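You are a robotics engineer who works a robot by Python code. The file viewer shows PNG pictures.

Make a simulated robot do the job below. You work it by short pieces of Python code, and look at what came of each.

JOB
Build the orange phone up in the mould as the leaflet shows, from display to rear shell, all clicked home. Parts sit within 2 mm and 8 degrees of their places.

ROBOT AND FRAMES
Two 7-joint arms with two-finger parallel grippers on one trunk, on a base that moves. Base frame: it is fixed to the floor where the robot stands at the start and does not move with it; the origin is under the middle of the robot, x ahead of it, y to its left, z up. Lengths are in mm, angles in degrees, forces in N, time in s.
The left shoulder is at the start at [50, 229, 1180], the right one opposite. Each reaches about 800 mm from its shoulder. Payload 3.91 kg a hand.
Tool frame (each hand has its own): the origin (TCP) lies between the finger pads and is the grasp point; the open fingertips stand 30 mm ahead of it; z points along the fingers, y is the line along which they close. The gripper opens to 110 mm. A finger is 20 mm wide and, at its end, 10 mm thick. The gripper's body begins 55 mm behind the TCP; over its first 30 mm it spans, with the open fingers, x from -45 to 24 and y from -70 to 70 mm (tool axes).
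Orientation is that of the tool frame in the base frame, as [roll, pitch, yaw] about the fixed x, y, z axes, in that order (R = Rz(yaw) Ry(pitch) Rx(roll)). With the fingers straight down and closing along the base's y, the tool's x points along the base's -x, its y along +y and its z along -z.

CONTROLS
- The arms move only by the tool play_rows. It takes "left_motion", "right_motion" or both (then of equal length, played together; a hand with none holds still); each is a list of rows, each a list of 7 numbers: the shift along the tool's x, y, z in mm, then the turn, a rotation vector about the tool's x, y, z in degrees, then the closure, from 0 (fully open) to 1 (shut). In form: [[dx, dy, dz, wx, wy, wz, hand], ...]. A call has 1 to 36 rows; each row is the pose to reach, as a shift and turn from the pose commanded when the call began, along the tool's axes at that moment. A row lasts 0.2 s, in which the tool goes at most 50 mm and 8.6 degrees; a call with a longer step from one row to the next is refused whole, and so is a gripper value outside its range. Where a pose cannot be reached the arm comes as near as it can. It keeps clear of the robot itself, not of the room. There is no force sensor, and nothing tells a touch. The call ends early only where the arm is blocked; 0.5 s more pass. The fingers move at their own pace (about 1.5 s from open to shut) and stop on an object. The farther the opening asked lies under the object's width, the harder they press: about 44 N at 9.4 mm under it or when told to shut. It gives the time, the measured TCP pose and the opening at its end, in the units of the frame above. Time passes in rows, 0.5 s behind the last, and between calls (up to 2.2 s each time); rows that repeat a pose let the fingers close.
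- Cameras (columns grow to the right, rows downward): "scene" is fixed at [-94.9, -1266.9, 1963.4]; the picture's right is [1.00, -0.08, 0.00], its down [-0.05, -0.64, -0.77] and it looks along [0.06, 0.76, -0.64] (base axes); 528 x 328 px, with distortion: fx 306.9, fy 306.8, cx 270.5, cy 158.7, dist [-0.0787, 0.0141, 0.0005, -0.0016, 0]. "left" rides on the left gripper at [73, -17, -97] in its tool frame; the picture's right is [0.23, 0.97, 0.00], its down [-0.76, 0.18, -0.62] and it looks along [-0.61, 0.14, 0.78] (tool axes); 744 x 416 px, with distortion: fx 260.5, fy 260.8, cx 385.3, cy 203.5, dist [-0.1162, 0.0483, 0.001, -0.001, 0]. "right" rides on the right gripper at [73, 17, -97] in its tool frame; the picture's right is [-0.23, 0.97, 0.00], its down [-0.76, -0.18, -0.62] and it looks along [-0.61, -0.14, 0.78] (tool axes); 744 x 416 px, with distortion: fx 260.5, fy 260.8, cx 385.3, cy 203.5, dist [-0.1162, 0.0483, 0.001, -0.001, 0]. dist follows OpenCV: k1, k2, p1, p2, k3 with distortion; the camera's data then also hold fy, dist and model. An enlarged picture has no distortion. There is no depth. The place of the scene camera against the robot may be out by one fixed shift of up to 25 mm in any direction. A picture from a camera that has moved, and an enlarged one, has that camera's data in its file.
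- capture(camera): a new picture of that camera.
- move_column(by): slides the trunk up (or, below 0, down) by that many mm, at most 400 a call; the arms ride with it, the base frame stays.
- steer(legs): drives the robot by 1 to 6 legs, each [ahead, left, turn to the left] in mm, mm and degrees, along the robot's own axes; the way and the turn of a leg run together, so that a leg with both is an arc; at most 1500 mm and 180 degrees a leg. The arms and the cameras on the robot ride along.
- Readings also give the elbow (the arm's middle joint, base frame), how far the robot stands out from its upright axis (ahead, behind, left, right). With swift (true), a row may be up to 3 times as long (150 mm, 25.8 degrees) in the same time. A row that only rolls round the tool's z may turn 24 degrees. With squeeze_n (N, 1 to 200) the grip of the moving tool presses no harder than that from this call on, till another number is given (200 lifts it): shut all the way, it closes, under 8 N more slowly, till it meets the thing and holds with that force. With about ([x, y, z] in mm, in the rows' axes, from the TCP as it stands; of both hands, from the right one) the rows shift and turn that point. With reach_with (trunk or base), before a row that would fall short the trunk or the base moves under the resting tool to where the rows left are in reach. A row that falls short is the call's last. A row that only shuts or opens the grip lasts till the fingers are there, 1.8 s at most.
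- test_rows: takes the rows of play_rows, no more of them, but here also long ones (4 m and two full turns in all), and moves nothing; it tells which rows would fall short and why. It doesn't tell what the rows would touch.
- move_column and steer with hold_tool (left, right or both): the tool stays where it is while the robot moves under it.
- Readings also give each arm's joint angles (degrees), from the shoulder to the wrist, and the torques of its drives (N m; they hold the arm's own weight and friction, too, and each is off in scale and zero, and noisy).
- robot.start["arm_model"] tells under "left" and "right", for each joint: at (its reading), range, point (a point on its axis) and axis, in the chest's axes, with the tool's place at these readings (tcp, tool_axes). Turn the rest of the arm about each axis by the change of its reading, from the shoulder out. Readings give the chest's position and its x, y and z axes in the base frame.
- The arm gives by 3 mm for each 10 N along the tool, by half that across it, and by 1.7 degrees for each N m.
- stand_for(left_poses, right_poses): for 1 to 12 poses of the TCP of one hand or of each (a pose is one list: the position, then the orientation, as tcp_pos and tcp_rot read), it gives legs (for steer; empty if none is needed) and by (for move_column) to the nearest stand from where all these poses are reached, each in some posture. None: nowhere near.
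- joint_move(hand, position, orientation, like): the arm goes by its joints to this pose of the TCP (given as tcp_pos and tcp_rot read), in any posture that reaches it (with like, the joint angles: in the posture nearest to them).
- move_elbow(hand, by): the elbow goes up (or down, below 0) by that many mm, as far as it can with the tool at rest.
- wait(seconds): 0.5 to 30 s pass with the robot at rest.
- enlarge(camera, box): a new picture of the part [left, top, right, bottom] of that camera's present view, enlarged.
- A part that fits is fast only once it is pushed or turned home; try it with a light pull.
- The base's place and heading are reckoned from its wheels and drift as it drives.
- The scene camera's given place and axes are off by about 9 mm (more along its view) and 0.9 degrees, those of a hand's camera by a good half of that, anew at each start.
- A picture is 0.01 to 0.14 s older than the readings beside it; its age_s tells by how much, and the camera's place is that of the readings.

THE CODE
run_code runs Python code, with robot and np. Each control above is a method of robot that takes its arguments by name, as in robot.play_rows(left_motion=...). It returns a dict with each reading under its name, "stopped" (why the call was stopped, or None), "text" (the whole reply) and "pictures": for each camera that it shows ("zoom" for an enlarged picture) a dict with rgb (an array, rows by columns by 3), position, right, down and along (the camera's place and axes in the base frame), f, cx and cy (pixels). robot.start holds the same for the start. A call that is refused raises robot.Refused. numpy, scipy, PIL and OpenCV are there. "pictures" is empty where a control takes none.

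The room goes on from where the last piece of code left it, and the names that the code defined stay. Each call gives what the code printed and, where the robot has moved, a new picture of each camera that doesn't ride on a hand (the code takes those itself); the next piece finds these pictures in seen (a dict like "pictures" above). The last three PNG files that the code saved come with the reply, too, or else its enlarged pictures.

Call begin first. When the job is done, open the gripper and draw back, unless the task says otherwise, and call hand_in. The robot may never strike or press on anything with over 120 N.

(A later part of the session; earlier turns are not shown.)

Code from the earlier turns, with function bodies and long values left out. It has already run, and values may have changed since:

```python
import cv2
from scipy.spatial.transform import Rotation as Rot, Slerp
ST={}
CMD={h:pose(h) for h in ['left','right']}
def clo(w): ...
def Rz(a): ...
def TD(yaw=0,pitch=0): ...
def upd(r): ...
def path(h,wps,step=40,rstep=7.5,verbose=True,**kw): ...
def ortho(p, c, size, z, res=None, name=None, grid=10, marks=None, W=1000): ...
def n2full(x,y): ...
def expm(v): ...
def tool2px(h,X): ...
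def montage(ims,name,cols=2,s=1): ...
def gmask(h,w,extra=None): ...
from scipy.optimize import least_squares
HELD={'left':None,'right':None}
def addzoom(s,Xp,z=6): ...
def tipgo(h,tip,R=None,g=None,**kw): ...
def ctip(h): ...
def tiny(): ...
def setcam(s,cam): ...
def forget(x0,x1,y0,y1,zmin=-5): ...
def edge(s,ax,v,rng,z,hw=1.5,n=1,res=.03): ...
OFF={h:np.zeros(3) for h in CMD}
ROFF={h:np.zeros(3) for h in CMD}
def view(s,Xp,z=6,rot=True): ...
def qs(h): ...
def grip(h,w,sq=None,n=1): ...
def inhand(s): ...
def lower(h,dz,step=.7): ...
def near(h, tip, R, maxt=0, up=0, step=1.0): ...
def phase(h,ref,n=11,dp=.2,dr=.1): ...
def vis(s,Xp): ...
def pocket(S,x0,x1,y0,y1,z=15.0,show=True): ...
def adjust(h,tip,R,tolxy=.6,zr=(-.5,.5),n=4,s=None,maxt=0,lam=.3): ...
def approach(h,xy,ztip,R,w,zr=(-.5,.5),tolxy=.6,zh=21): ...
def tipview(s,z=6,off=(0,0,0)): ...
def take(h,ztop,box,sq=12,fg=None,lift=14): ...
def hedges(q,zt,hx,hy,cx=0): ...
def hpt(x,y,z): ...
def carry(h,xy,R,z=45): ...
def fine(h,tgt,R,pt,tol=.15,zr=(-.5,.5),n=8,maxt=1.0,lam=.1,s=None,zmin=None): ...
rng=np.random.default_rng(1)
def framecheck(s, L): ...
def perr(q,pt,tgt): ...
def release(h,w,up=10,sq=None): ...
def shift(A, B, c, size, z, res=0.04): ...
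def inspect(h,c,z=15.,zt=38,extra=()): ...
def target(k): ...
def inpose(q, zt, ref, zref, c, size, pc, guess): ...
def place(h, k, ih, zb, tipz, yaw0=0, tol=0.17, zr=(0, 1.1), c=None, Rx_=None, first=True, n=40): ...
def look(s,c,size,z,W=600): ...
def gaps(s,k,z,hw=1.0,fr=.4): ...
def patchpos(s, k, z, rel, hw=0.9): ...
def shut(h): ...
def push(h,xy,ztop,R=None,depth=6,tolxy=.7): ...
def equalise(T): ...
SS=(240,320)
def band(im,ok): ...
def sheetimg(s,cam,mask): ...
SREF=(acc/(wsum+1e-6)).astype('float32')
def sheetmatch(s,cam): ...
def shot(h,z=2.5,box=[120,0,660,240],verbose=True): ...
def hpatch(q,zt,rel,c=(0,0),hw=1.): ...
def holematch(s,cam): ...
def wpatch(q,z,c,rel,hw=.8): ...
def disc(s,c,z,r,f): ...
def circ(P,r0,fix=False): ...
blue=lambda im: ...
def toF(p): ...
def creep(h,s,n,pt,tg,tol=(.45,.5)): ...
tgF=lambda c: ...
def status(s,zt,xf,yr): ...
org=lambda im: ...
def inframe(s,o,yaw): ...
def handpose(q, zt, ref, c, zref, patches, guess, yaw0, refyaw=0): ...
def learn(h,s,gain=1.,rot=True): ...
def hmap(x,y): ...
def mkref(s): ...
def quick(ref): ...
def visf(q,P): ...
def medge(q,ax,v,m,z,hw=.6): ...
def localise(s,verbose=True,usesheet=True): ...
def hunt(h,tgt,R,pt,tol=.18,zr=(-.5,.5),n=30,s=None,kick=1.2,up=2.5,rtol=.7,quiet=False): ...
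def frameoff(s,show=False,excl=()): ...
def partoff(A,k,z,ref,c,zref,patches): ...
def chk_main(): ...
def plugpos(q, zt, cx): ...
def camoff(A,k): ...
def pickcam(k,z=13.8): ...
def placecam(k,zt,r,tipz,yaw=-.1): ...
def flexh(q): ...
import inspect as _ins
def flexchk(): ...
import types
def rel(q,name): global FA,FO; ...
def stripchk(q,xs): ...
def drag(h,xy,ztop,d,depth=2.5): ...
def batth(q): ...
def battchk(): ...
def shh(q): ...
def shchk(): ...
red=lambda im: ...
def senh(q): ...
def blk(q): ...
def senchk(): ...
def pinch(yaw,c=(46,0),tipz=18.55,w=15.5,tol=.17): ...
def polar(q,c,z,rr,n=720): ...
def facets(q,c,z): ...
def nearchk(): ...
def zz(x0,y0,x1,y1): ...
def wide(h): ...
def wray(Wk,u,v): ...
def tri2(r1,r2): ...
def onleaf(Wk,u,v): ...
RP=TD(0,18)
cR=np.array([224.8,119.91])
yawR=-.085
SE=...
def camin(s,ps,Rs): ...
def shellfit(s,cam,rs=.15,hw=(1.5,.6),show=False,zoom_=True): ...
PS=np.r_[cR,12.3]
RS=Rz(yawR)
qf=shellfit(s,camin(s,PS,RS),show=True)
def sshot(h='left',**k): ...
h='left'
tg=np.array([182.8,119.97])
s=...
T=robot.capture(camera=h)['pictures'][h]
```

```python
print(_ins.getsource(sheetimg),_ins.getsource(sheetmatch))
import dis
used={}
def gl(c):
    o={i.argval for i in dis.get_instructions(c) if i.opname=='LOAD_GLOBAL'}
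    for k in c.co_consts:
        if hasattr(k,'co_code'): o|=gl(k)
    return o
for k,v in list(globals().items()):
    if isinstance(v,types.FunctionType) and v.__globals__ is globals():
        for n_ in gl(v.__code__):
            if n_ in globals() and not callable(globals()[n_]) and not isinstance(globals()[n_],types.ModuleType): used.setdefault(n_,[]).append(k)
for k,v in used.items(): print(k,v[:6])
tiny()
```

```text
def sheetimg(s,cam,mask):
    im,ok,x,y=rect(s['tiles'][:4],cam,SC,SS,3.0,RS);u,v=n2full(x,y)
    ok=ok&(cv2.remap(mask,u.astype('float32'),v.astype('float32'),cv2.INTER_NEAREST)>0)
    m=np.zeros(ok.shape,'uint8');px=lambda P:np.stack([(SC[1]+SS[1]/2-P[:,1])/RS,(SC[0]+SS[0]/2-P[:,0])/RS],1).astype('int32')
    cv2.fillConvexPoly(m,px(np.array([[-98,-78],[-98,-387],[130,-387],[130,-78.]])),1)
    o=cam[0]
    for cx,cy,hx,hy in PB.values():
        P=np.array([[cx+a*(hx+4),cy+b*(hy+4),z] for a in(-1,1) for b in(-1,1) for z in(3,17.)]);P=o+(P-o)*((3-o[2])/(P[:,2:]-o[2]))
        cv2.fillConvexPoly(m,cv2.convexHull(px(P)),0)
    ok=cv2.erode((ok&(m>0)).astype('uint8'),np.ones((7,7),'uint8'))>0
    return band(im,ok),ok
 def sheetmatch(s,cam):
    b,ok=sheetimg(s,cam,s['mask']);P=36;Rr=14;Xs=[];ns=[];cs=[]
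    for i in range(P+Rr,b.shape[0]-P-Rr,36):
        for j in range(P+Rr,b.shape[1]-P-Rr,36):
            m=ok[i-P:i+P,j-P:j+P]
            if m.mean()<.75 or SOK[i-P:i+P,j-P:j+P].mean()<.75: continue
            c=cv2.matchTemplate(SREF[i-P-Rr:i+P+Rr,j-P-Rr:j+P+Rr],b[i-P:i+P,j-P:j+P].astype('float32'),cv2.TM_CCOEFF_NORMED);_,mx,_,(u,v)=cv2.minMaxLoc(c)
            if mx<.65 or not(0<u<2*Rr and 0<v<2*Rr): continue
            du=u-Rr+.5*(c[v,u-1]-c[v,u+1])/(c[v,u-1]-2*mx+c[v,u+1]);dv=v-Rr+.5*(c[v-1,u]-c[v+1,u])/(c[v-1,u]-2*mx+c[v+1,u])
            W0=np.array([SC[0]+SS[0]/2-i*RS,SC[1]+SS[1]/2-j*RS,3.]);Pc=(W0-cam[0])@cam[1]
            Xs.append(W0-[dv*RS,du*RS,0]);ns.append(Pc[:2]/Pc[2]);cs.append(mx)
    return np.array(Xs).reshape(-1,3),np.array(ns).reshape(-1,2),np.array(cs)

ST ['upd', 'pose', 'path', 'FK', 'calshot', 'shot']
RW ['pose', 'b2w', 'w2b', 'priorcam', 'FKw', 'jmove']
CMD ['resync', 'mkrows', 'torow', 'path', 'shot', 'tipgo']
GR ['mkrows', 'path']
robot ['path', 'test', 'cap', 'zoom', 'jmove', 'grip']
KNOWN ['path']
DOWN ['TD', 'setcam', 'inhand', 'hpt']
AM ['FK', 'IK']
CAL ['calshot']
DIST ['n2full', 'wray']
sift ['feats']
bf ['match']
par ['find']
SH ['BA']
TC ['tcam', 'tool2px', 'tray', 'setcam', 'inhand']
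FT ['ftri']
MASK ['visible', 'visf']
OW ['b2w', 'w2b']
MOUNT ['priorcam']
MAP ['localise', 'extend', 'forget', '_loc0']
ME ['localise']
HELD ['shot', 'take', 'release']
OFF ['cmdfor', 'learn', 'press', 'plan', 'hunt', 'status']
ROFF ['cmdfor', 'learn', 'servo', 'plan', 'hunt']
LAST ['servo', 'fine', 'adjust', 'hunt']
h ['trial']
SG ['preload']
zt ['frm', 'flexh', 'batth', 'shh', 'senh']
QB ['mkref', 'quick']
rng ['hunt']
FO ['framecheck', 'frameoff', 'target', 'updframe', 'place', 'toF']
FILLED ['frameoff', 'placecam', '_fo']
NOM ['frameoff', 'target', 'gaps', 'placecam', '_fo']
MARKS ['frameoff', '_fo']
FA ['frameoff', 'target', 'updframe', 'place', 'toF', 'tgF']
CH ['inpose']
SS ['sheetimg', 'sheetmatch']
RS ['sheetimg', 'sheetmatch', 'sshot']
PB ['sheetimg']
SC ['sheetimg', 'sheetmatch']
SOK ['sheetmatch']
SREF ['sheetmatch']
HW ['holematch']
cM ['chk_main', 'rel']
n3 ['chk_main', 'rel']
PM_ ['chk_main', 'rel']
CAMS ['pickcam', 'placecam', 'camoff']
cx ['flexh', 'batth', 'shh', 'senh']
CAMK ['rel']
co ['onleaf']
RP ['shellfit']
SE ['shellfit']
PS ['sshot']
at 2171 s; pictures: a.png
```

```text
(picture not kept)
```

```python
RS=round(SS[0]/SREF.shape[0],4);print(RS,SS,SREF.shape)
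RSH=Rz(yawR)
def sshot(h='left',**k):
    s=shot(h,verbose=False);q=shellfit(s,camin(s,PS,RSH),**k);setcam(s,(PS+RSH@q['cam'][0],RSH@q['cam'][1]));s['insh']=q;print('  tip',s['tip']);return s
h='left';tg=np.array([182.8,119.97])
s=sshot();learn(h,s)
ok=False
for k in range(3):
    near(h,(tg[0],tg[1],17.5),RP);s=sshot();learn(h,s)
    if abs(s['tip'][1]-tg[1])<1.1: ok=True;break
if ok:
  for k in range(4):
    near(h,(tg[0],tg[1],10.5),RP);s=sshot();learn(h,s);e=s['tip']-np.r_[tg,10.5]
    if abs(e[1])<.7 and -.7<e[2]<.45 or abs(e[1])>2: break
T=robot.capture(camera=h)['pictures'][h]
montage([np.asarray(T['rgb'])[::-1,::-1],view(s,(178,76,15),5),view(s,(178,160,12),6)],'m.png')
```

```text
0.25 (240, 320) (960, 1280)
 shellfit n 31 mad 0.015 tip in shell [-40.82   0.54  12.71] rot [0.08 0.21 0.02] d [ 0.18  0.16 -0.07 -0.01  0.04 -0.1 ]
  tip [183.98 120.51  25.01]
 shellfit n 29 mad 0.013 tip in shell [-41.79  -0.12   4.25] rot [0.06 0.23 0.01] d [ 0.03  0.09 -0.18  0.01 -0.03 -0.06]
  tip [183.01 119.85  16.55]
 shellfit n 23 mad 0.008 tip in shell [-41.74  -0.58  -1.19] rot [0.1  0.21 0.05] d [ 0.48  0.38 -0.64 -0.06 -0.04 -0.11]
  tip [183.06 119.39  11.11]
 shellfit n 20 mad 0.008 tip in shell [-41.67   0.44  -2.19] rot [0.09 0.23 0.02] d [ 0.26  0.17 -0.06 -0.05  0.07 -0.05]
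  tip [183.13 120.41  10.11]
at 2175 s; pictures: scene, m.png
```

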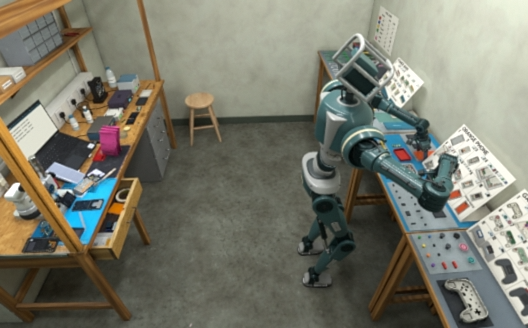

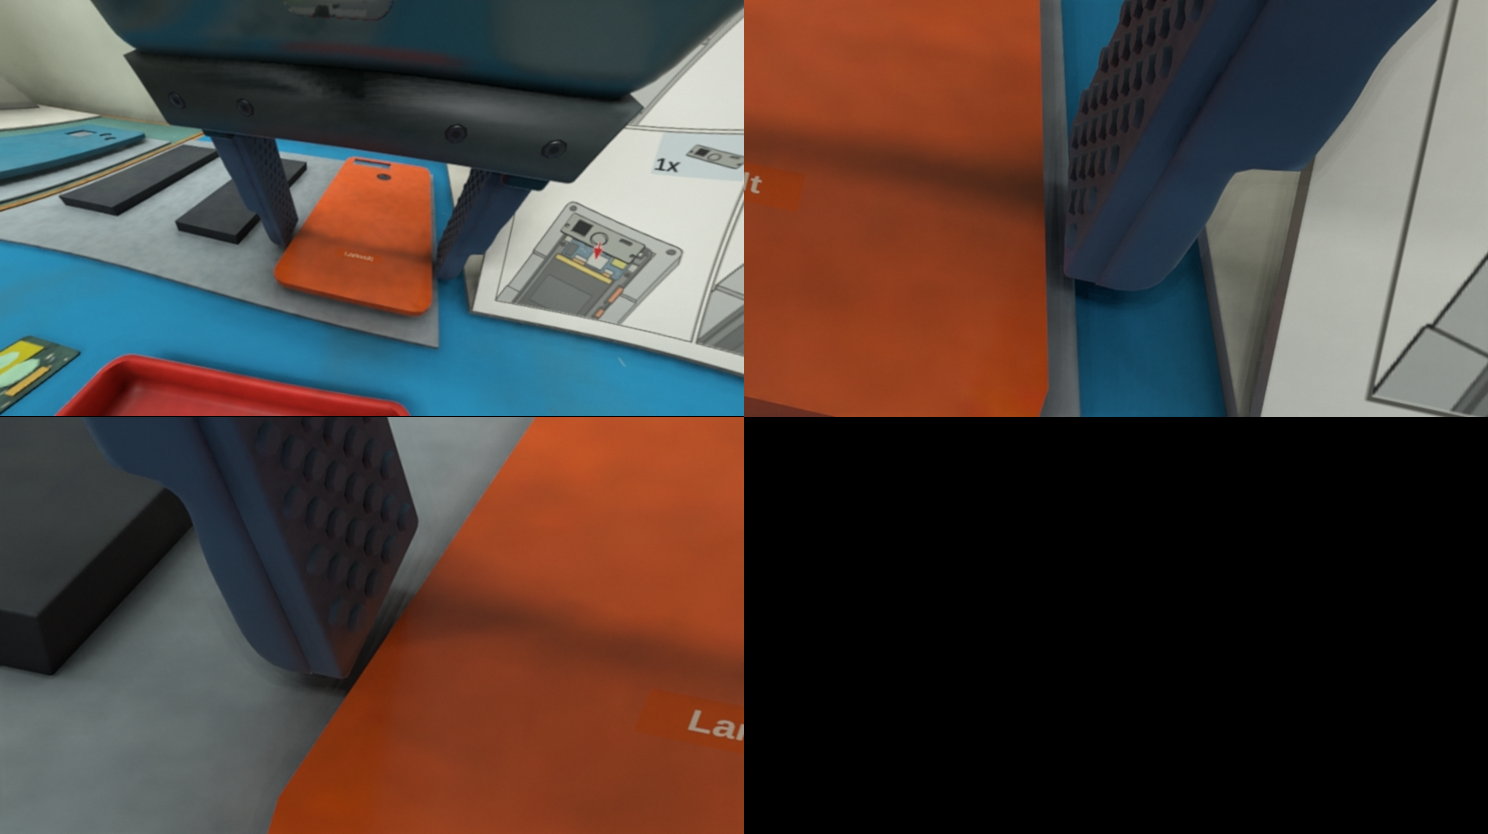

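```python
h='left';cam_sh=s['insh']['cam']
grip(h,0,25,3)
forget(135,315,72,168,9)
def hfit(s=None,show=False):
    global cam_sh
    s=shot(h,verbose=False) if s is None else s
    q=shellfit(s,cam_sh,rs=1.,show=show,hw=(1.5,.8,.6));cam_sh=q['cam'];s['insh']=q;return s
sg=hfit();print(sg['w'],sg['tip'])
lower(h,-5,1.);s=hfit()
lower(h,-15,3.);s=hfit(show=True);print(s['w'],s['tip'],s['n'])
T=robot.capture(camera=h)['pictures'][h]
montage([np.asarray(T['rgb'])[::-1,::-1],view(s,s['tip']+[-4,-40,0],6),view(s,s['tip']+[-4,40,0],6)],'m.png')
```

```text
grip left 75.8
 shellfit n 19 mad 0.011 tip in shell [-42.09   0.21  -2.3 ] rot [-0.09  0.23  0.18] d [-0.38 -0.22 -0.06 -0.18  0.    0.16]
75.8 [181.57 121.26   9.84]
 shellfit n 19 mad 0.009 tip in shell [-42.14   0.21  -2.25] rot [-0.1   0.23  0.19] d [-0.05  0.02  0.05 -0.02 -0.    0.01]
 shellfit n 19 mad 0.006 tip in shell [-42.14   0.23  -2.28] rot [-0.08  0.28  0.18] d [ 0.08 -0.02  0.04  0.02  0.04 -0.01]
x-79@-24:-0.00 x-79@-8:0.01 x-79@8:-0.00 x-79@24:0.01 y-38@-66:0.01 y-38@-8:-0.00 y-38@8:-0.01 y-38@24:-0.02 y-38@40:-0.01 y-38@56:-0.01 y38@-66:-0.00 y38@-22:-0.00 y38@-8:-0.00 y38@8:-0.01 y38@24:-0.01 y38@40:0.06 x40@0:-0.29 y-6@46:0.02 y6@46:0.01
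75.8 [181.76 122.66  29.89] 1
at 2180 s; pictures: scene, m.png
```

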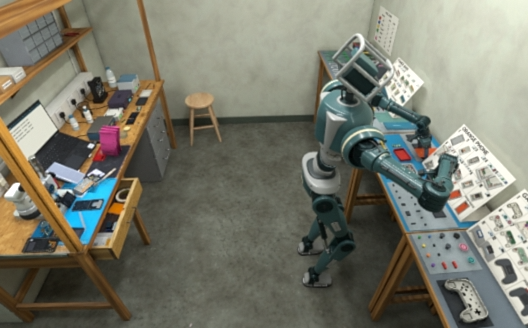

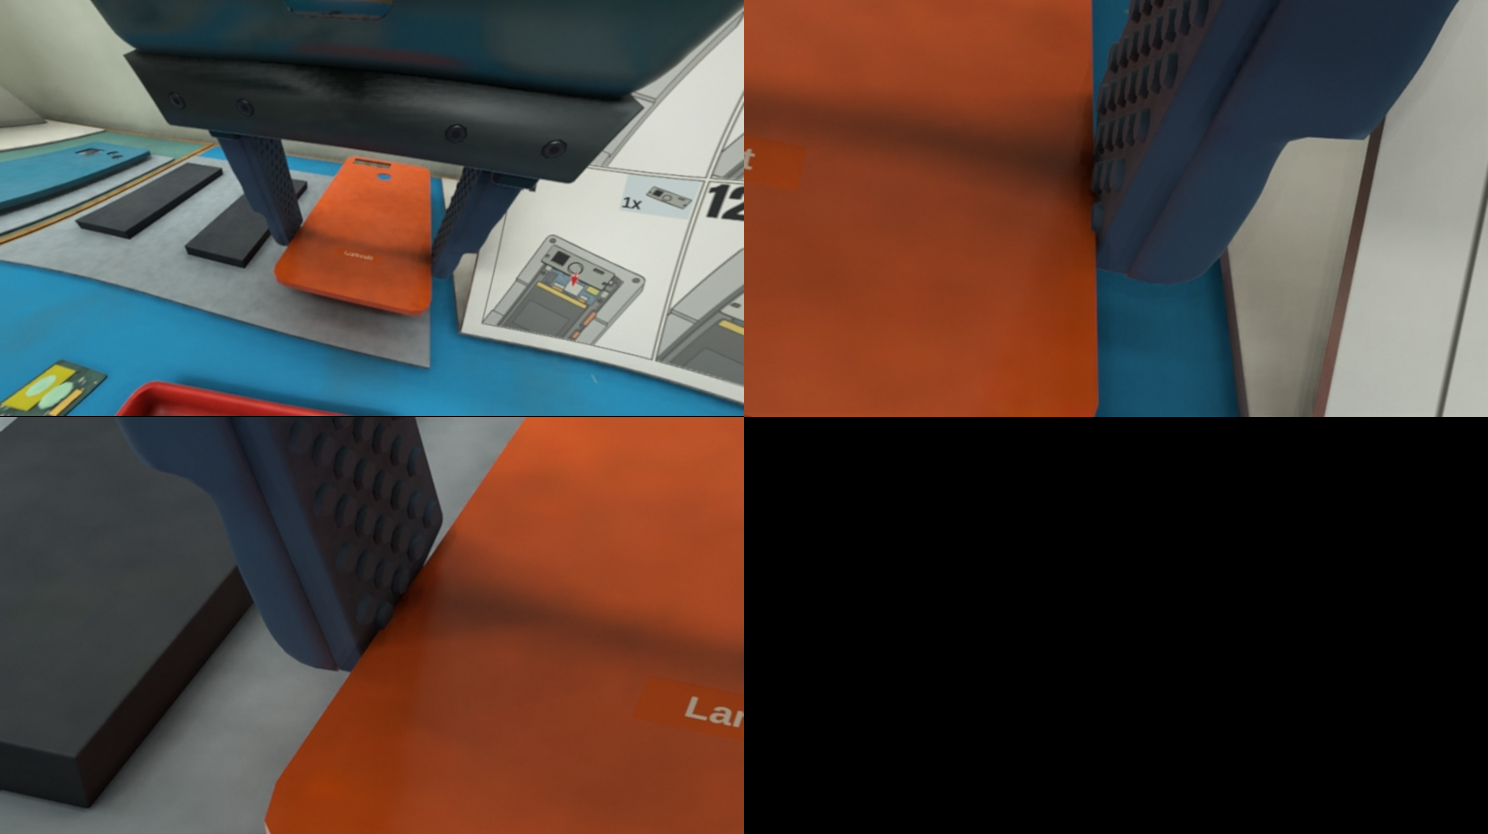

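```python
_gm0=gmask
def gmask(h,w,extra=None):
    if isinstance(extra,np.ndarray):
        m=_gm0(h,w,None);cv2.fillConvexPoly(m,cv2.convexHull(tool2px(h,extra).astype('int32')),0);return m
    return _gm0(h,w,extra)
def setheld(q):
    global TP,TR
    TP,TR=q['tool']   # tool pose in the shell's frame
    P=np.array([[a,b,c] for a in np.linspace(-80.5,80.5,7) for b in np.linspace(-39.5,39.5,5) for c in(0.3,-3.8)]);HELD['left']=(P-TP)@TR
spt=lambda p:(np.array(p,float)-TP)@TR
setheld(s['insh'])
FO=np.array([.385,.045]);FA=.11
h='left'
path(h,[(np.r_[CMD[h][0][:2],CMD[h][0][2]+25],None,None,8)],verbose=False)
t0=ctip(h);z=t0[2]
path(h,[(np.array(p)-RP@[0,0,30],RP,None,20) for p in((100,124,z),(20,112,z),(-42,0,z))]+[(None,None,None)],verbose=False)
s=shot(h);learn(h,s)
RT=Rz(FA)@TR;tipT=lambda ztop:np.r_[FO,ztop]+Rz(FA)@(TP+TR@[0,0,30])
near(h,tipT(38),RT);s=shot(h);learn(h,s);hfit(s)
print('shell centre',s['tool'][0]+s['tool'][1]@spt((0,0,0)))
T=robot.capture(camera=h)['pictures'][h];im=np.asarray(T['rgb']).astype('uint8').copy();im[s['mask']==0]//=2
Pc=(s['inl']-s['cam'][0])@s['cam'][1];u,v=n2full(Pc[:,0]/Pc[:,2],Pc[:,1]/Pc[:,2])
for a,b in zip(u,v): cv2.circle(im,(int(a),int(b)),2,(0,255,0),-1)
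montage([im[::-1,::-1],view(s,(-78,20,17)),view(s,(-78,-20,17))],'m.png')
```

```text
loc left n 103 / 138 holes [1.04 0.67] edges 12 0.94 tip [-42.74  -0.08  53.59] sd [0.02 0.02 0.03] rot [  0.07 -17.97  -0.  ] dcam [0.28 0.42 0.93]
loc left n 71 / 94 holes [0.54 0.48] edges 10 1.1 tip [-42.41   1.36  35.62] sd [0.03 0.02 0.05] rot [ -0.   -17.94   0.  ] dcam [0.28 1.61 0.15]
 shellfit n 19 mad 0.008 tip in shell [-42.03   0.18  -2.36] rot [-0.1   0.21  0.21] d [-0.   -0.05 -0.21 -0.02 -0.07  0.02]
shell centre [-0.28  1.   38.06]
at 2187 s; pictures: scene, m.png
```

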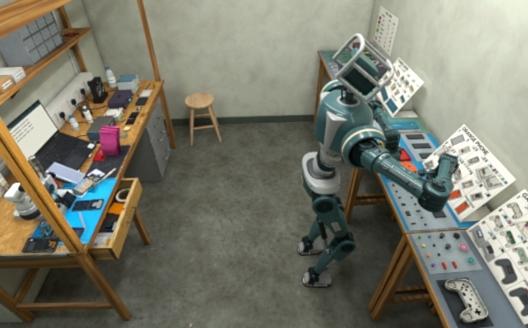

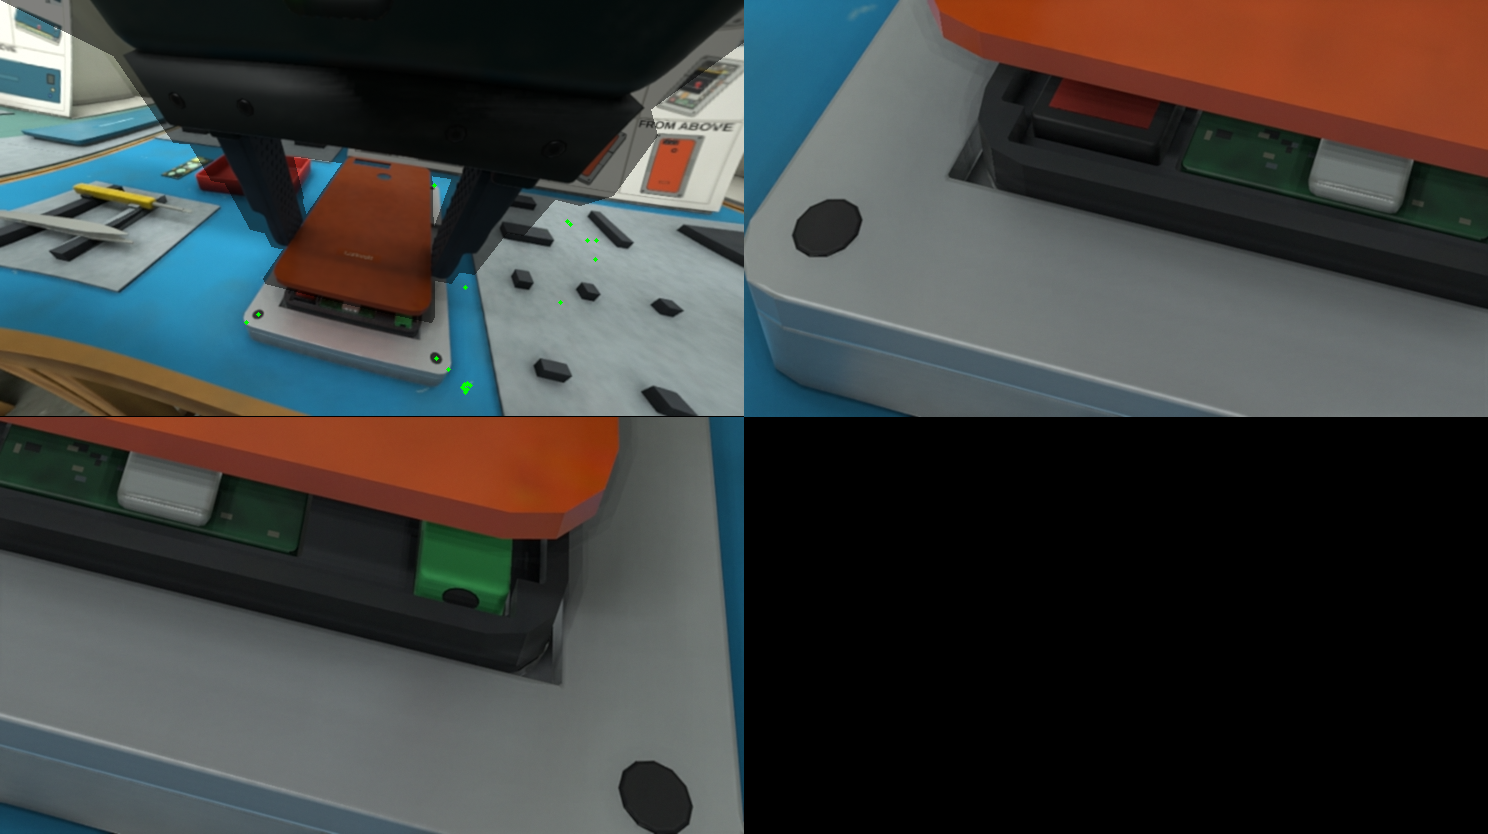

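```python
for v_,z_ in((-78,18.35),(-76,18.35)):
    print(v_,[[(round(a-tgF((v_,m))[0],2),b) for a,b in edge(s,'x',tgF((v_,m))[0],(m-4,m+4),z_,hw=.8,n=2)] for m in(-18,8,22)])
print('right rim',[(round(a-tgF((-68,-37))[1],2),b) for a,b in edge(s,'y',-37,(-70,-66),18.35,hw=.9,n=2)],'left',[(round(a-tgF((-68,37))[1],2),b) for a,b in edge(s,'y',37,(-70,-67),18.35,hw=.9,n=2)])
s2_=hfit();qa_,qb_=s['insh'],s2_['insh']
qm=dict(tool=((qa_['tool'][0]+qb_['tool'][0]+TP)/3,ortho((qa_['tool'][1]+qb_['tool'][1]+TR)/3) if False else Rot.from_matrix([qa_['tool'][1],qb_['tool'][1],TR]).mean().as_matrix()))
setheld(qm);RT=Rz(FA)@TR
def sherr(q):
    p,R=q['tool'];f=lambda c:p+R@spt(c)
    ce=f((0,0,-2))[:2]-tgF((0,0));yn=f((-74,0,-3))[1]-tgF((-74,0))[1];yf=f((74,0,-3))[1]-tgF((74,0))[1]
    zs=np.array([f((a,b,-3.35))[2] for a in(-79,79) for b in(-38,38)])
    return ce[0],yn,yf,zs
def fmt(e): return '(x %.2f yn %.2f yf %.2f z %.1f..%.1f)'%(e[0],e[1],e[2],e[3].min(),e[3].max())
near(h,tipT(26),RT);s=shot(h,verbose=False);learn(h,s);print(fmt(sherr(s)),s['n'],s['sd'])
tiny()
```

```text
-78 [[(np.float64(-0.41), -5), (np.float64(-0.16), 104)], [(np.float64(-0.13), 136), (np.float64(0.54), -7)], [(np.float64(-0.13), 117), (np.float64(0.15), -7)]]
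-76 [[(np.float64(-0.16), -15), (np.float64(0.28), 25)], [(np.float64(0.32), 27), (np.float64(0.77), -25)], [(np.float64(-0.11), -39), (np.float64(0.78), -19)]]
right rim [(np.float64(0.07), -232), (np.float64(0.63), 25)] left [(np.float64(-0.02), 268), (np.float64(0.89), 17)]
 shellfit n 19 mad 0.009 tip in shell [-42.14   0.21  -2.25] rot [-0.13  0.26  0.19] d [-0.02  0.12  0.22 -0.03  0.05 -0.02]
(x 0.98 yn 0.08 yf 0.58 z 22.8..23.3) 64 [0.02 0.02 0.03]
at 2189 s; pictures: scene, a.png
```

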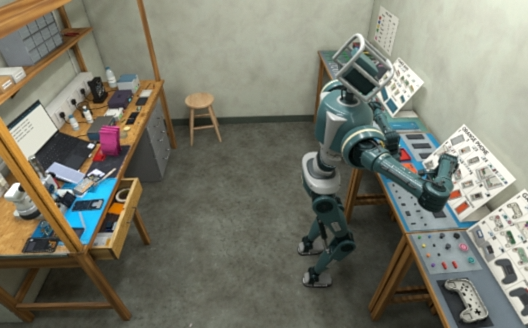

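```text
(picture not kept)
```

```python
FO=np.array([.31,.05])
def hunt2(s,ztop=22.9,zmin=(18.7,20.2),tol=.17,n=60,kick=1.0,up=4.):
    h='left';ref=mkref(s);q=s;log=[];k=0;tl=tol
    while True:
        e=sherr(q);log.append(fmt(e))
        if max(abs(e[0]),abs(e[1]),abs(e[2]))>4: raise RuntimeError('too far off')
        good=max(abs(e[0]),abs(e[1]),abs(e[2]))<tl and zmin[0]<=e[3].min()<=zmin[1] and np.ptp(e[3])<1.3
        if good and 'tiles' not in q:
            q=shot(h,verbose=False);ref=mkref(q);log.append('full');tl=tol+.04;continue
        tl=tol
        if good or k>=n: break
        k+=1
        Rc=expm(-ROFF[h])@RT;t=tipT(ztop)-OFF[h];p=t-Rc@[0,0,30]
        Rk=expm(np.radians(rng.choice([-1,1],3)*[kick,kick,kick*.6]))@Rc;d=np.r_[rng.uniform(-.7,.7,2),up]
        path(h,[(CMD[h][0]+[0,0,2.5],None,None),(t+d-Rk@[0,0,30],Rk,None),(None,None,None),(p+[0,0,2.],Rc,None),(p+[0,0,2.],Rc,None),(p,Rc,None,.8),(None,None,None),(None,None,None)],verbose=False)
        q=quick(ref);learn(h,q,max(.2,1/(k+1)))
    if 'tiles' not in q: q=shot(h,verbose=False)
    print('\n'.join(log[-25:]));print(' hunt2',k,fmt(sherr(q)),q['n'],'GOOD' if good else 'NOT GOOD');q['good']=good;return q
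s=hunt2(s,n=40)
montage([view(s,(-78,20,17)),view(s,(-78,-20,17))],'m.png')
```

```text
(x -0.33 yn -0.10 yf 0.14 z 19.5..20.2)
(x 0.70 yn 0.05 yf 0.39 z 19.6..19.8)
(x -0.57 yn 0.18 yf 0.46 z 18.9..19.1)
(x -0.44 yn 0.05 yf 0.34 z 18.8..19.1)
(x 0.27 yn 0.37 yf 0.74 z 19.4..19.5)
(x -0.30 yn -0.55 yf -0.31 z 19.5..19.6)
(x 0.00 yn 0.60 yf 0.42 z 19.4..19.6)
(x -0.00 yn -0.30 yf -0.53 z 19.0..19.3)
(x -0.53 yn -0.51 yf -0.88 z 20.2..20.5)
(x -0.33 yn -0.26 yf -0.57 z 20.0..20.3)
(x -0.22 yn 0.64 yf 1.15 z 19.0..19.6)
(x -0.11 yn 0.65 yf 0.65 z 19.0..19.5)
(x 0.52 yn -0.44 yf -0.37 z 19.8..20.3)
(x 0.56 yn -0.41 yf -0.34 z 19.1..19.6)
(x 0.15 yn 1.01 yf 0.95 z 18.8..19.3)
(x 0.22 yn 0.20 yf 0.05 z 19.6..20.1)
(x 0.20 yn -0.12 yf -0.35 z 19.3..19.9)
(x -0.60 yn 0.37 yf 1.05 z 19.0..19.4)
(x -0.28 yn -0.33 yf -0.34 z 18.6..19.3)
(x -0.19 yn 0.60 yf 0.52 z 20.5..20.8)
(x -0.17 yn -0.06 yf -0.25 z 19.7..19.9)
(x -0.08 yn 0.08 yf -0.19 z 19.5..19.6)
(x -0.05 yn 0.05 yf -0.16 z 19.4..19.6)
full
(x -0.06 yn 0.08 yf -0.13 z 19.4..19.6)
 hunt2 33 (x -0.06 yn 0.08 yf -0.13 z 19.4..19.6) 53 GOOD
at 2258 s; pictures: scene, m.png
```

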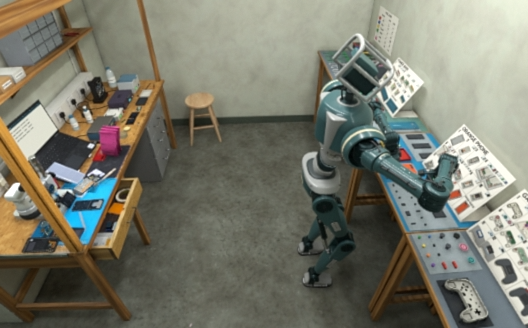

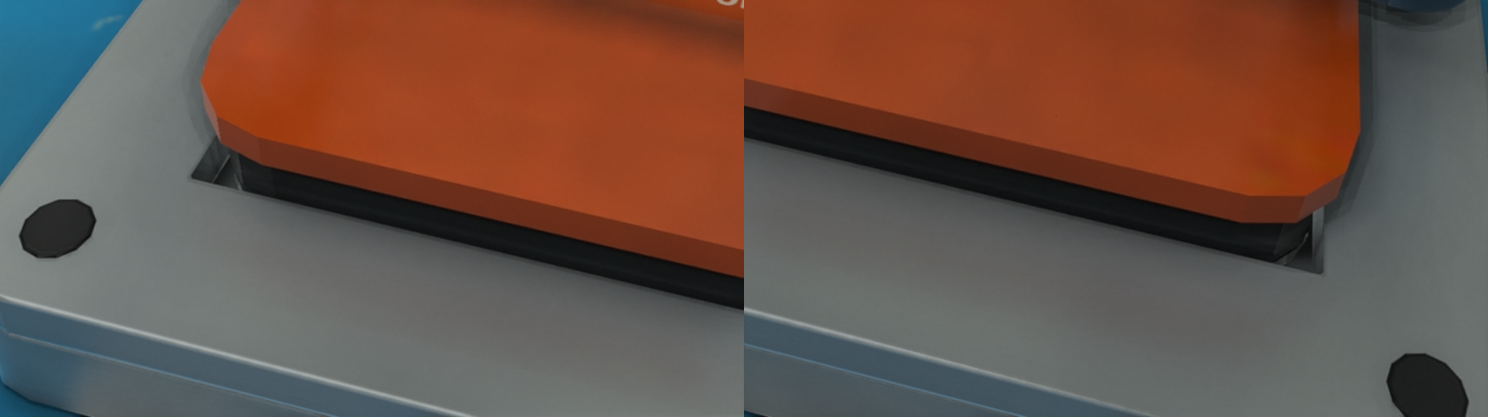

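```python
h='left';ref=mkref(s);okk=True
for k in range(2):
    lower(h,1,.5);q=quick(ref);e=sherr(q);print(fmt(e))
    if max(abs(e[0]),abs(e[1]),abs(e[2]))>.3: okk=False;break
s=hfit();print(fmt(sherr(s)),okk)
montage([view(s,(-78,20,17)),view(s,(-78,-20,17)),view(s,(50,0,20))],'m.png')
```

```text
(x -0.14 yn -0.01 yf -0.27 z 18.3..18.6)
(x -0.10 yn 0.04 yf -0.20 z 17.2..17.5)
 shellfit n 19 mad 0.009 tip in shell [-42.05   0.2   -2.3 ] rot [-0.09  0.12  0.18] d [-0.15 -0.09 -0.33  0.04 -0.14 -0.  ]
(x -0.12 yn 0.04 yf -0.18 z 17.3..17.5) True
at 2260 s; pictures: scene, m.png
```

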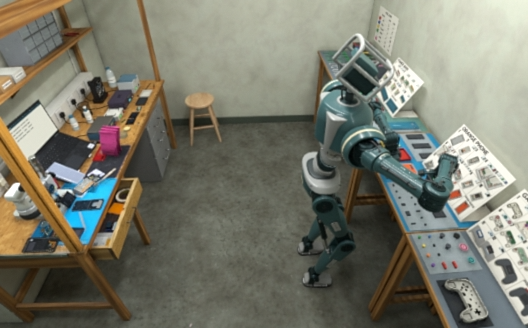

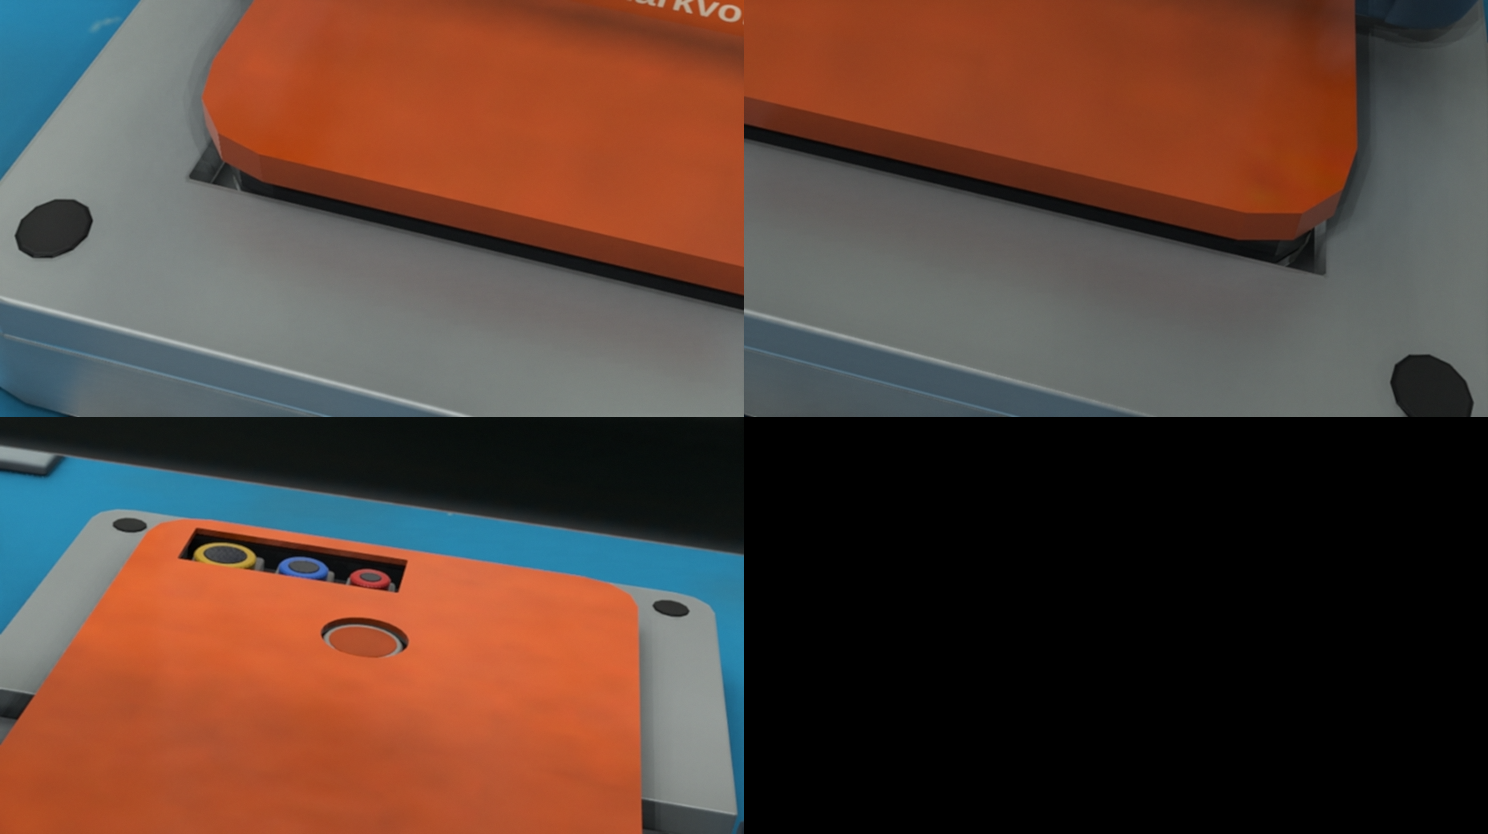

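```python
h='left'
path(h,[(None,None,clo(86))],verbose=False);upd(robot.wait(seconds=.5));print(ST['left_grip_width'])
def shellworld(s,ztop=19.55,show=False):
    P0=np.r_[FO,ztop];R0=Rz(FA);q=shellfit(s,camin(s,P0,R0),rs=1.,hw=(1.5,.8,.6),show=show)
    R=s['cam'][1]@q['cam'][1].T;p=s['cam'][0]-R@q['cam'][0]
    print('  shell at',p,'rot',Rot.from_matrix(R).as_rotvec(degrees=True),'corner z',np.round([(p+R@[a,b,0])[2] for a in(-79,79) for b in(-38,38)],2),'n',s['n']);return p,R
s=shot(h,verbose=False);shellworld(s)
vs=[view(s,(-78,20,17)),view(s,(-78,-20,17)),view(s,(50,0,20))]
lower(h,-5,1.);lower(h,-20,4.)
s=shot(h,verbose=False);shellworld(s)
montage(vs+[view(s,(0,0,19),2.5)],'m.png')
```

```text
86.1
 shellfit n 23 mad 0.011 tip in shell [-42.08   0.2   -0.92] rot [-0.04  0.3   0.19] d [ 0.17 -0.33  0.12  0.09  0.    0.07]
  shell at [ 0.16  0.04 19.41] rot [-0.09 -0.    0.04] corner z [19.47 19.35 19.48 19.36] n 59
 shellfit n 31 mad 0.023 tip in shell [-42.37  -0.11  24.33] rot [-0.16  0.28  0.15] d [ 0.15 -0.01  0.2  -0.04  0.02  0.05]
  shell at [ 0.22  0.01 19.41] rot [ 0.04 -0.02  0.06] corner z [19.36 19.41 19.41 19.46] n 84
at 2264 s; pictures: scene, m.png
```

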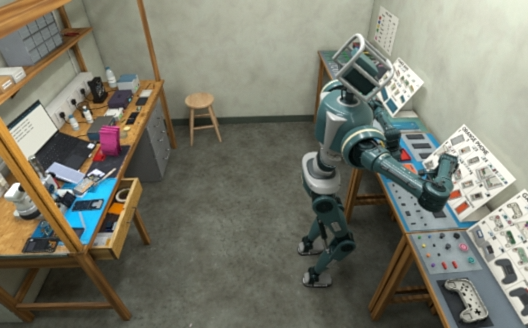

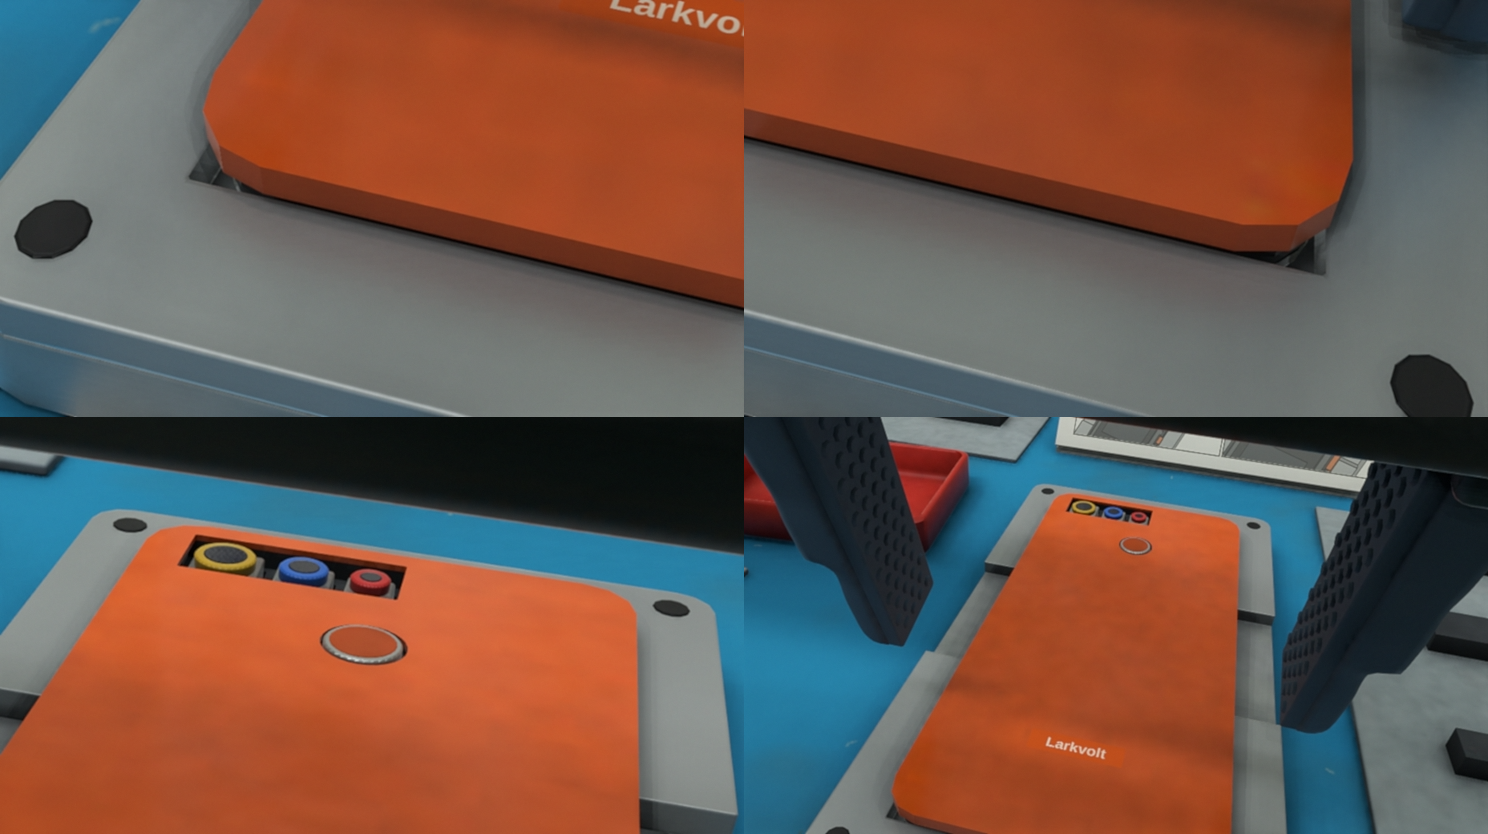

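```python
h='left';HELD[h]=None
tipgo(h,np.r_[ctip(h)[:2],80],verbose=False)
tipgo(h,(20,160,110),TD(0,10),0,verbose=False);tipgo(h,(20,260,120),TD(-45,15),verbose=False);tipgo(h,(-30,290,110),TD(-90,25),verbose=False)
h='right'
tipgo(h,(30,-150,80),TD(0,-10),0,verbose=False)
gold=lambda im:im[...,1]-im[...,2]
def shellchk():
    q=inspect('right',(60,5),19.4,extra=[(69,20,19),(46,0,19),(70,-25,19)]);z=19.41
    w=[edge(q,'x',62.55+.2,(5,22),z,hw=.8)-62.55,edge(q,'x',75.45+.2,(5,22),z,hw=.8)-75.45,edge(q,'y',-2.85,(64,74),z,hw=.8)+2.85,edge(q,'y',31.37,(64,74),z,hw=.8)-31.37]
    ho=[edge(q,'x',46+v,(-.6,.6),z,hw=.7,n=2) for v in(-6.2+.2,6.2+.2)]
    b=circ(disc(q,(69,12.5),19.2,4.9,blue),3.75)[:2]-[69,12.5]
    print(' window',np.round(w,2),'blue lens',b,' shell-lens x %.2f y %.2f'%((w[0]+w[1])/2-b[0],(w[2]+w[3])/2-b[1]))
    return q,look(q,(60,5),(50,90),z,W=1100)
q0,I0=shellchk()
s=push('right',(0,0),19.41,depth=7);v=tipview(s)
q1,I1=shellchk()
montage([I0,I1],'m.png',cols=1)
```

```text
window [0.44 0.48 0.09 0.04] blue lens [0.38 0.15]  shell-lens x 0.08 y -0.08
 pressed: read err [-1.49 -0.43  7.6 ] tq [7.06, -0.18, 1.83, -1.38, -0.61, 0.77, -0.1]
 tip [-1.1   0.52 19.19] give [-0.77  0.33  7.22]
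 window [0.44 0.45 0.42 0.38] blue lens [0.41 0.43]  shell-lens x 0.04 y -0.03
at 2290 s; pictures: scene, m.png
```

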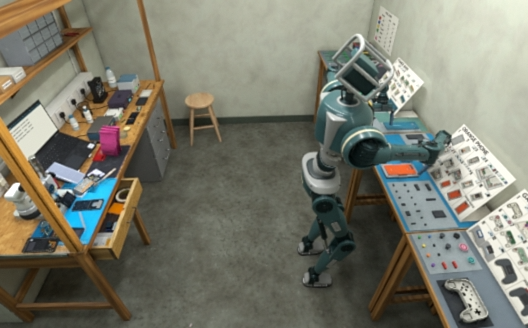

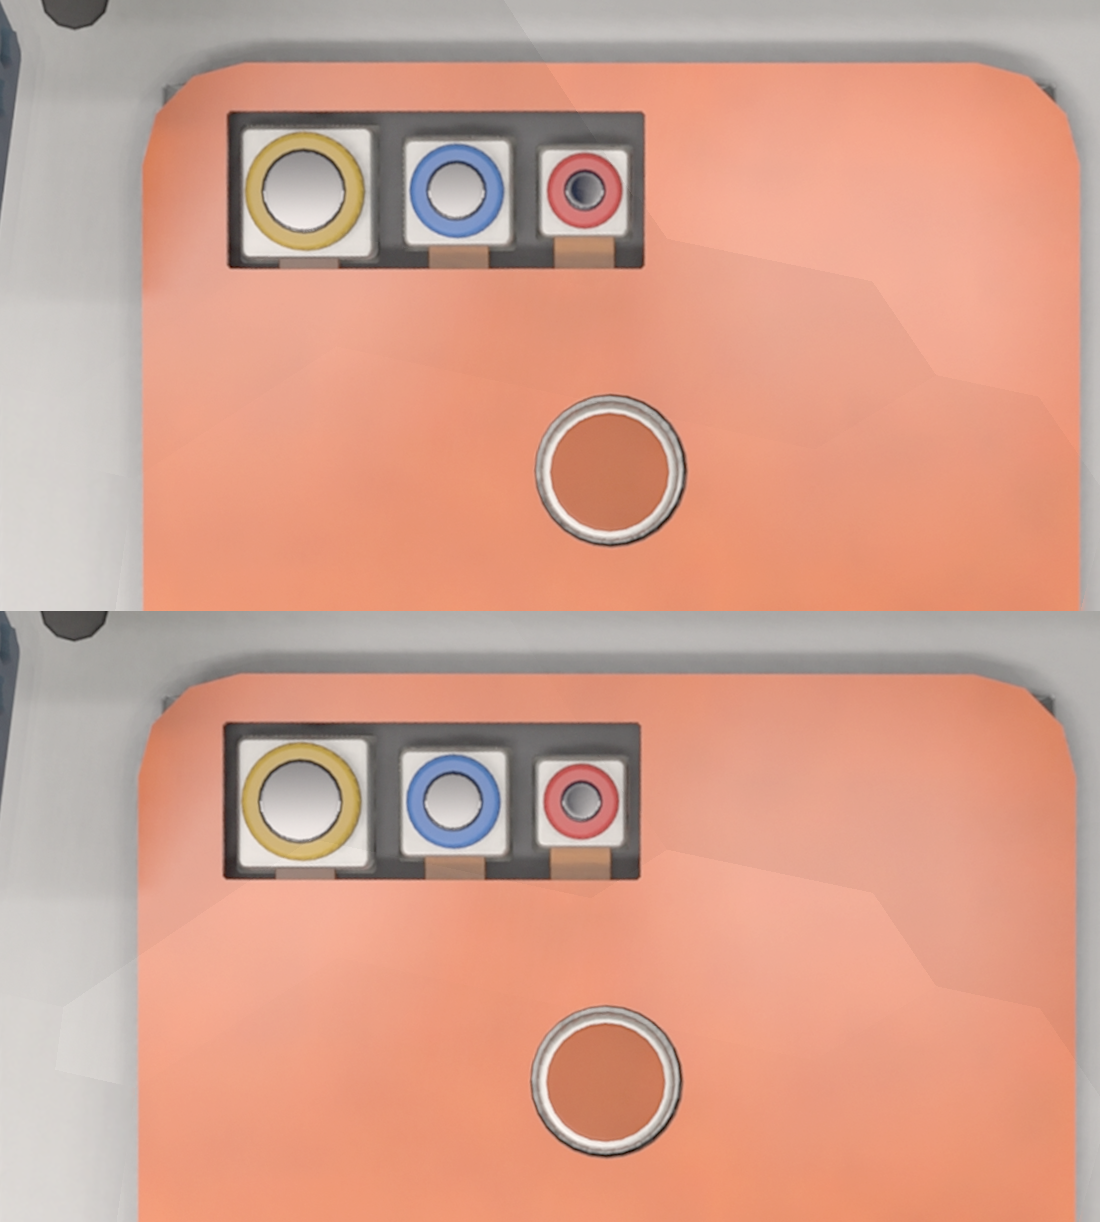

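```python
s=push('right',(-55,0),19.41,depth=7)
s=push('right',(62,-22),19.41,depth=6)
s=drag('right',(0,0),19.41,[-3,-3])
q1,I1=shellchk()
s=drag('right',(0,0),19.41,[2,2.5])
q2,I2=shellchk()
montage([I1,I2],'m.png',cols=1)
```

```text
pressed: read err [-2.19 -0.45  6.8 ] tq [7.33, -0.57, 2.19, -0.6, -0.2, 0.51, -0.01]
 tip [-54.23   0.01  19.12] give [0.68 0.28 6.33]
 pressed: read err [-2.18 -0.85  4.9 ] tq [8.15, -0.65, 2.98, 0.16, 0.17, 0.5, 0.0]
 tip [ 61.86 -22.58  19.06] give [ 0.26 -0.89  5.56]
 dragged: read err [0.46 0.54 1.8 ]
 tip [-1.27 -1.98 19.49]
 window [-0.32 -0.28 -0.4  -0.43] blue lens [-0.34 -0.39]  shell-lens x 0.04 y -0.03
 dragged: read err [-3.   -2.62  1.4 ]
 tip [ 1.11  1.29 19.39]
 window [0.43 0.47 0.41 0.36] blue lens [0.42 0.42]  shell-lens x 0.03 y -0.03
at 2340 s; pictures: scene, m.png
```

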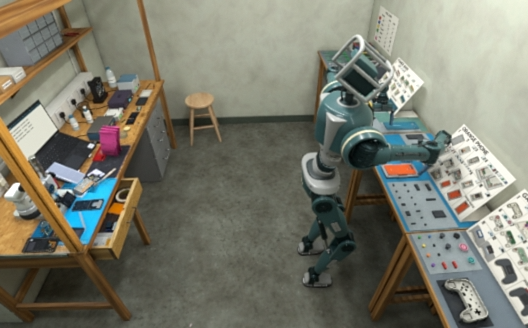

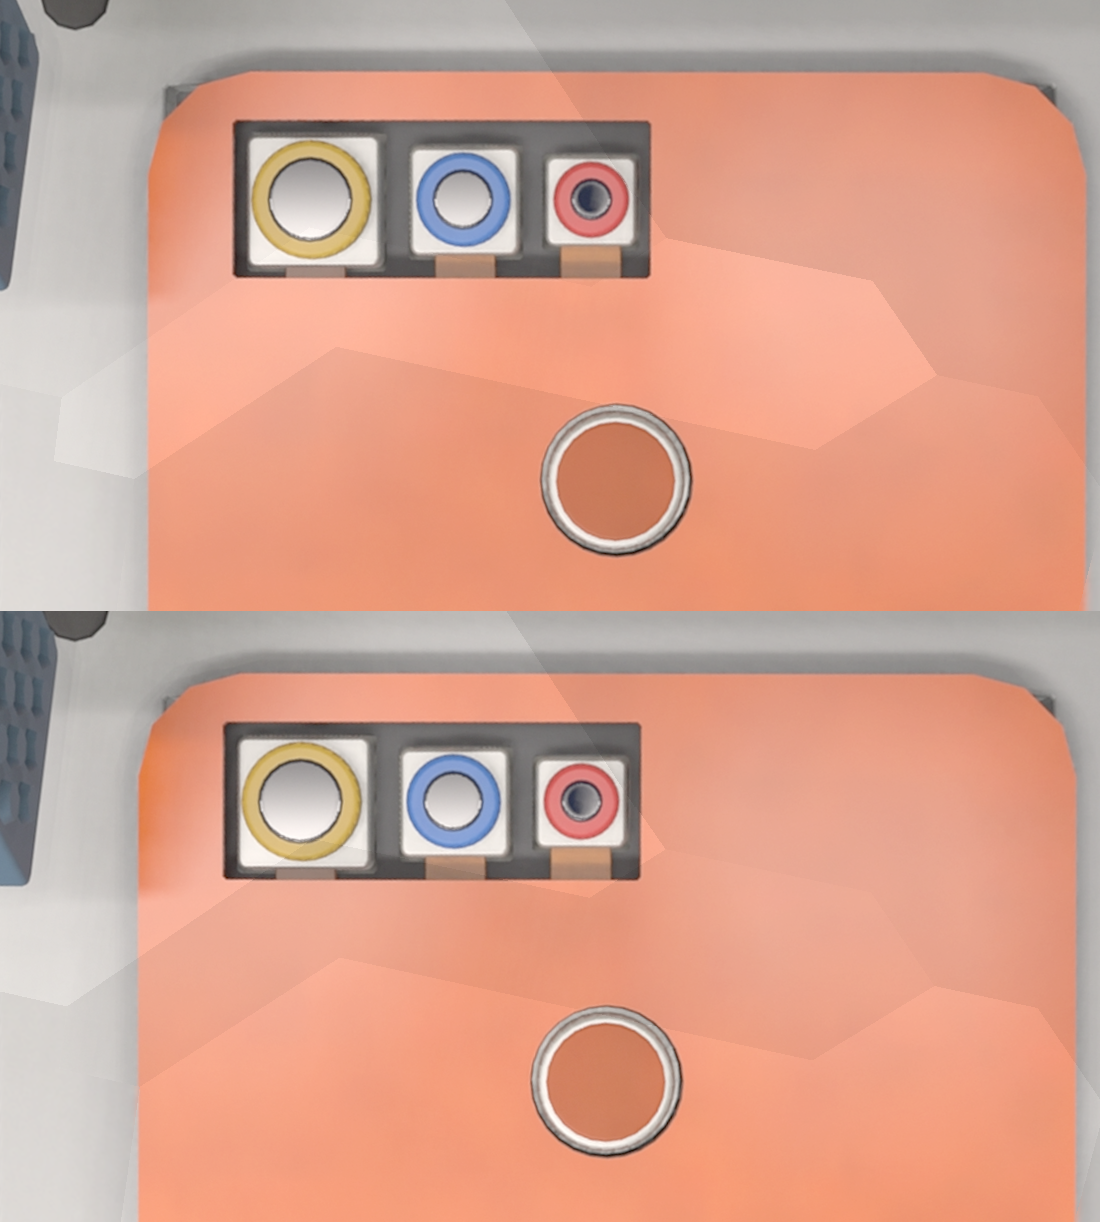

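```python
h='right';HELD[h]=None
tipgo(h,np.r_[ctip(h)[:2],45],verbose=False);tipgo(h,(44,.4,45),TD(),clo(86),verbose=False)
s=approach(h,(44,.4),16.3,TD(),86,zr=(-.55,.6),tolxy=np.array([1.2,.55]),zh=26)
grip(h,0,18,3)
def lens(q):
    v=view(q,(62,12,19.4));qq=inhand(q);zt_=19.41-sA['tip'][2];c=np.array([69.4,12.9])-sA['tip'][:2]
    print(' tip',q['tip'],'lens in hand',circ(disc(qq,c,zt_,4.9,blue),3.75),'window edge in hand',edge(qq,'x',c[0]-6.45,(c[1]-8,c[1]+8),zt_,hw=1.));return v
sA=shot(h,verbose=False);va=lens(sA)
lower(h,-2,.5);sB=shot(h,verbose=False);vb=lens(sB)
lower(h,2,.5);sC=shot(h,verbose=False);vc=lens(sC)
path(h,[(None,None,clo(88))],verbose=False);upd(robot.wait(seconds=.5));print(ST['right_grip_width'])
lower(h,-5,1.);lower(h,-15,4.)
montage([va,vb,vc],'m.png')
```

```text
hover [44.52  0.63 26.53] 55
 adj [43.6   0.41 16.59] err [-0.4   0.01  0.29] rot [0.16 0.05 0.02] n 51 sd 0.03 w 85.4
 grip right 76.0
 tip [43.6   0.39 16.58] lens in hand [25.49 12.54  3.84] window edge in hand 19.26
 tip [43.6   0.4  18.28] lens in hand [25.52 12.57  3.84] window edge in hand 19.29
 tip [43.63 -0.18 16.54] lens in hand [25.53 12.57  3.84] window edge in hand 19.3
88.2
at 2354 s; pictures: scene, m.png
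```

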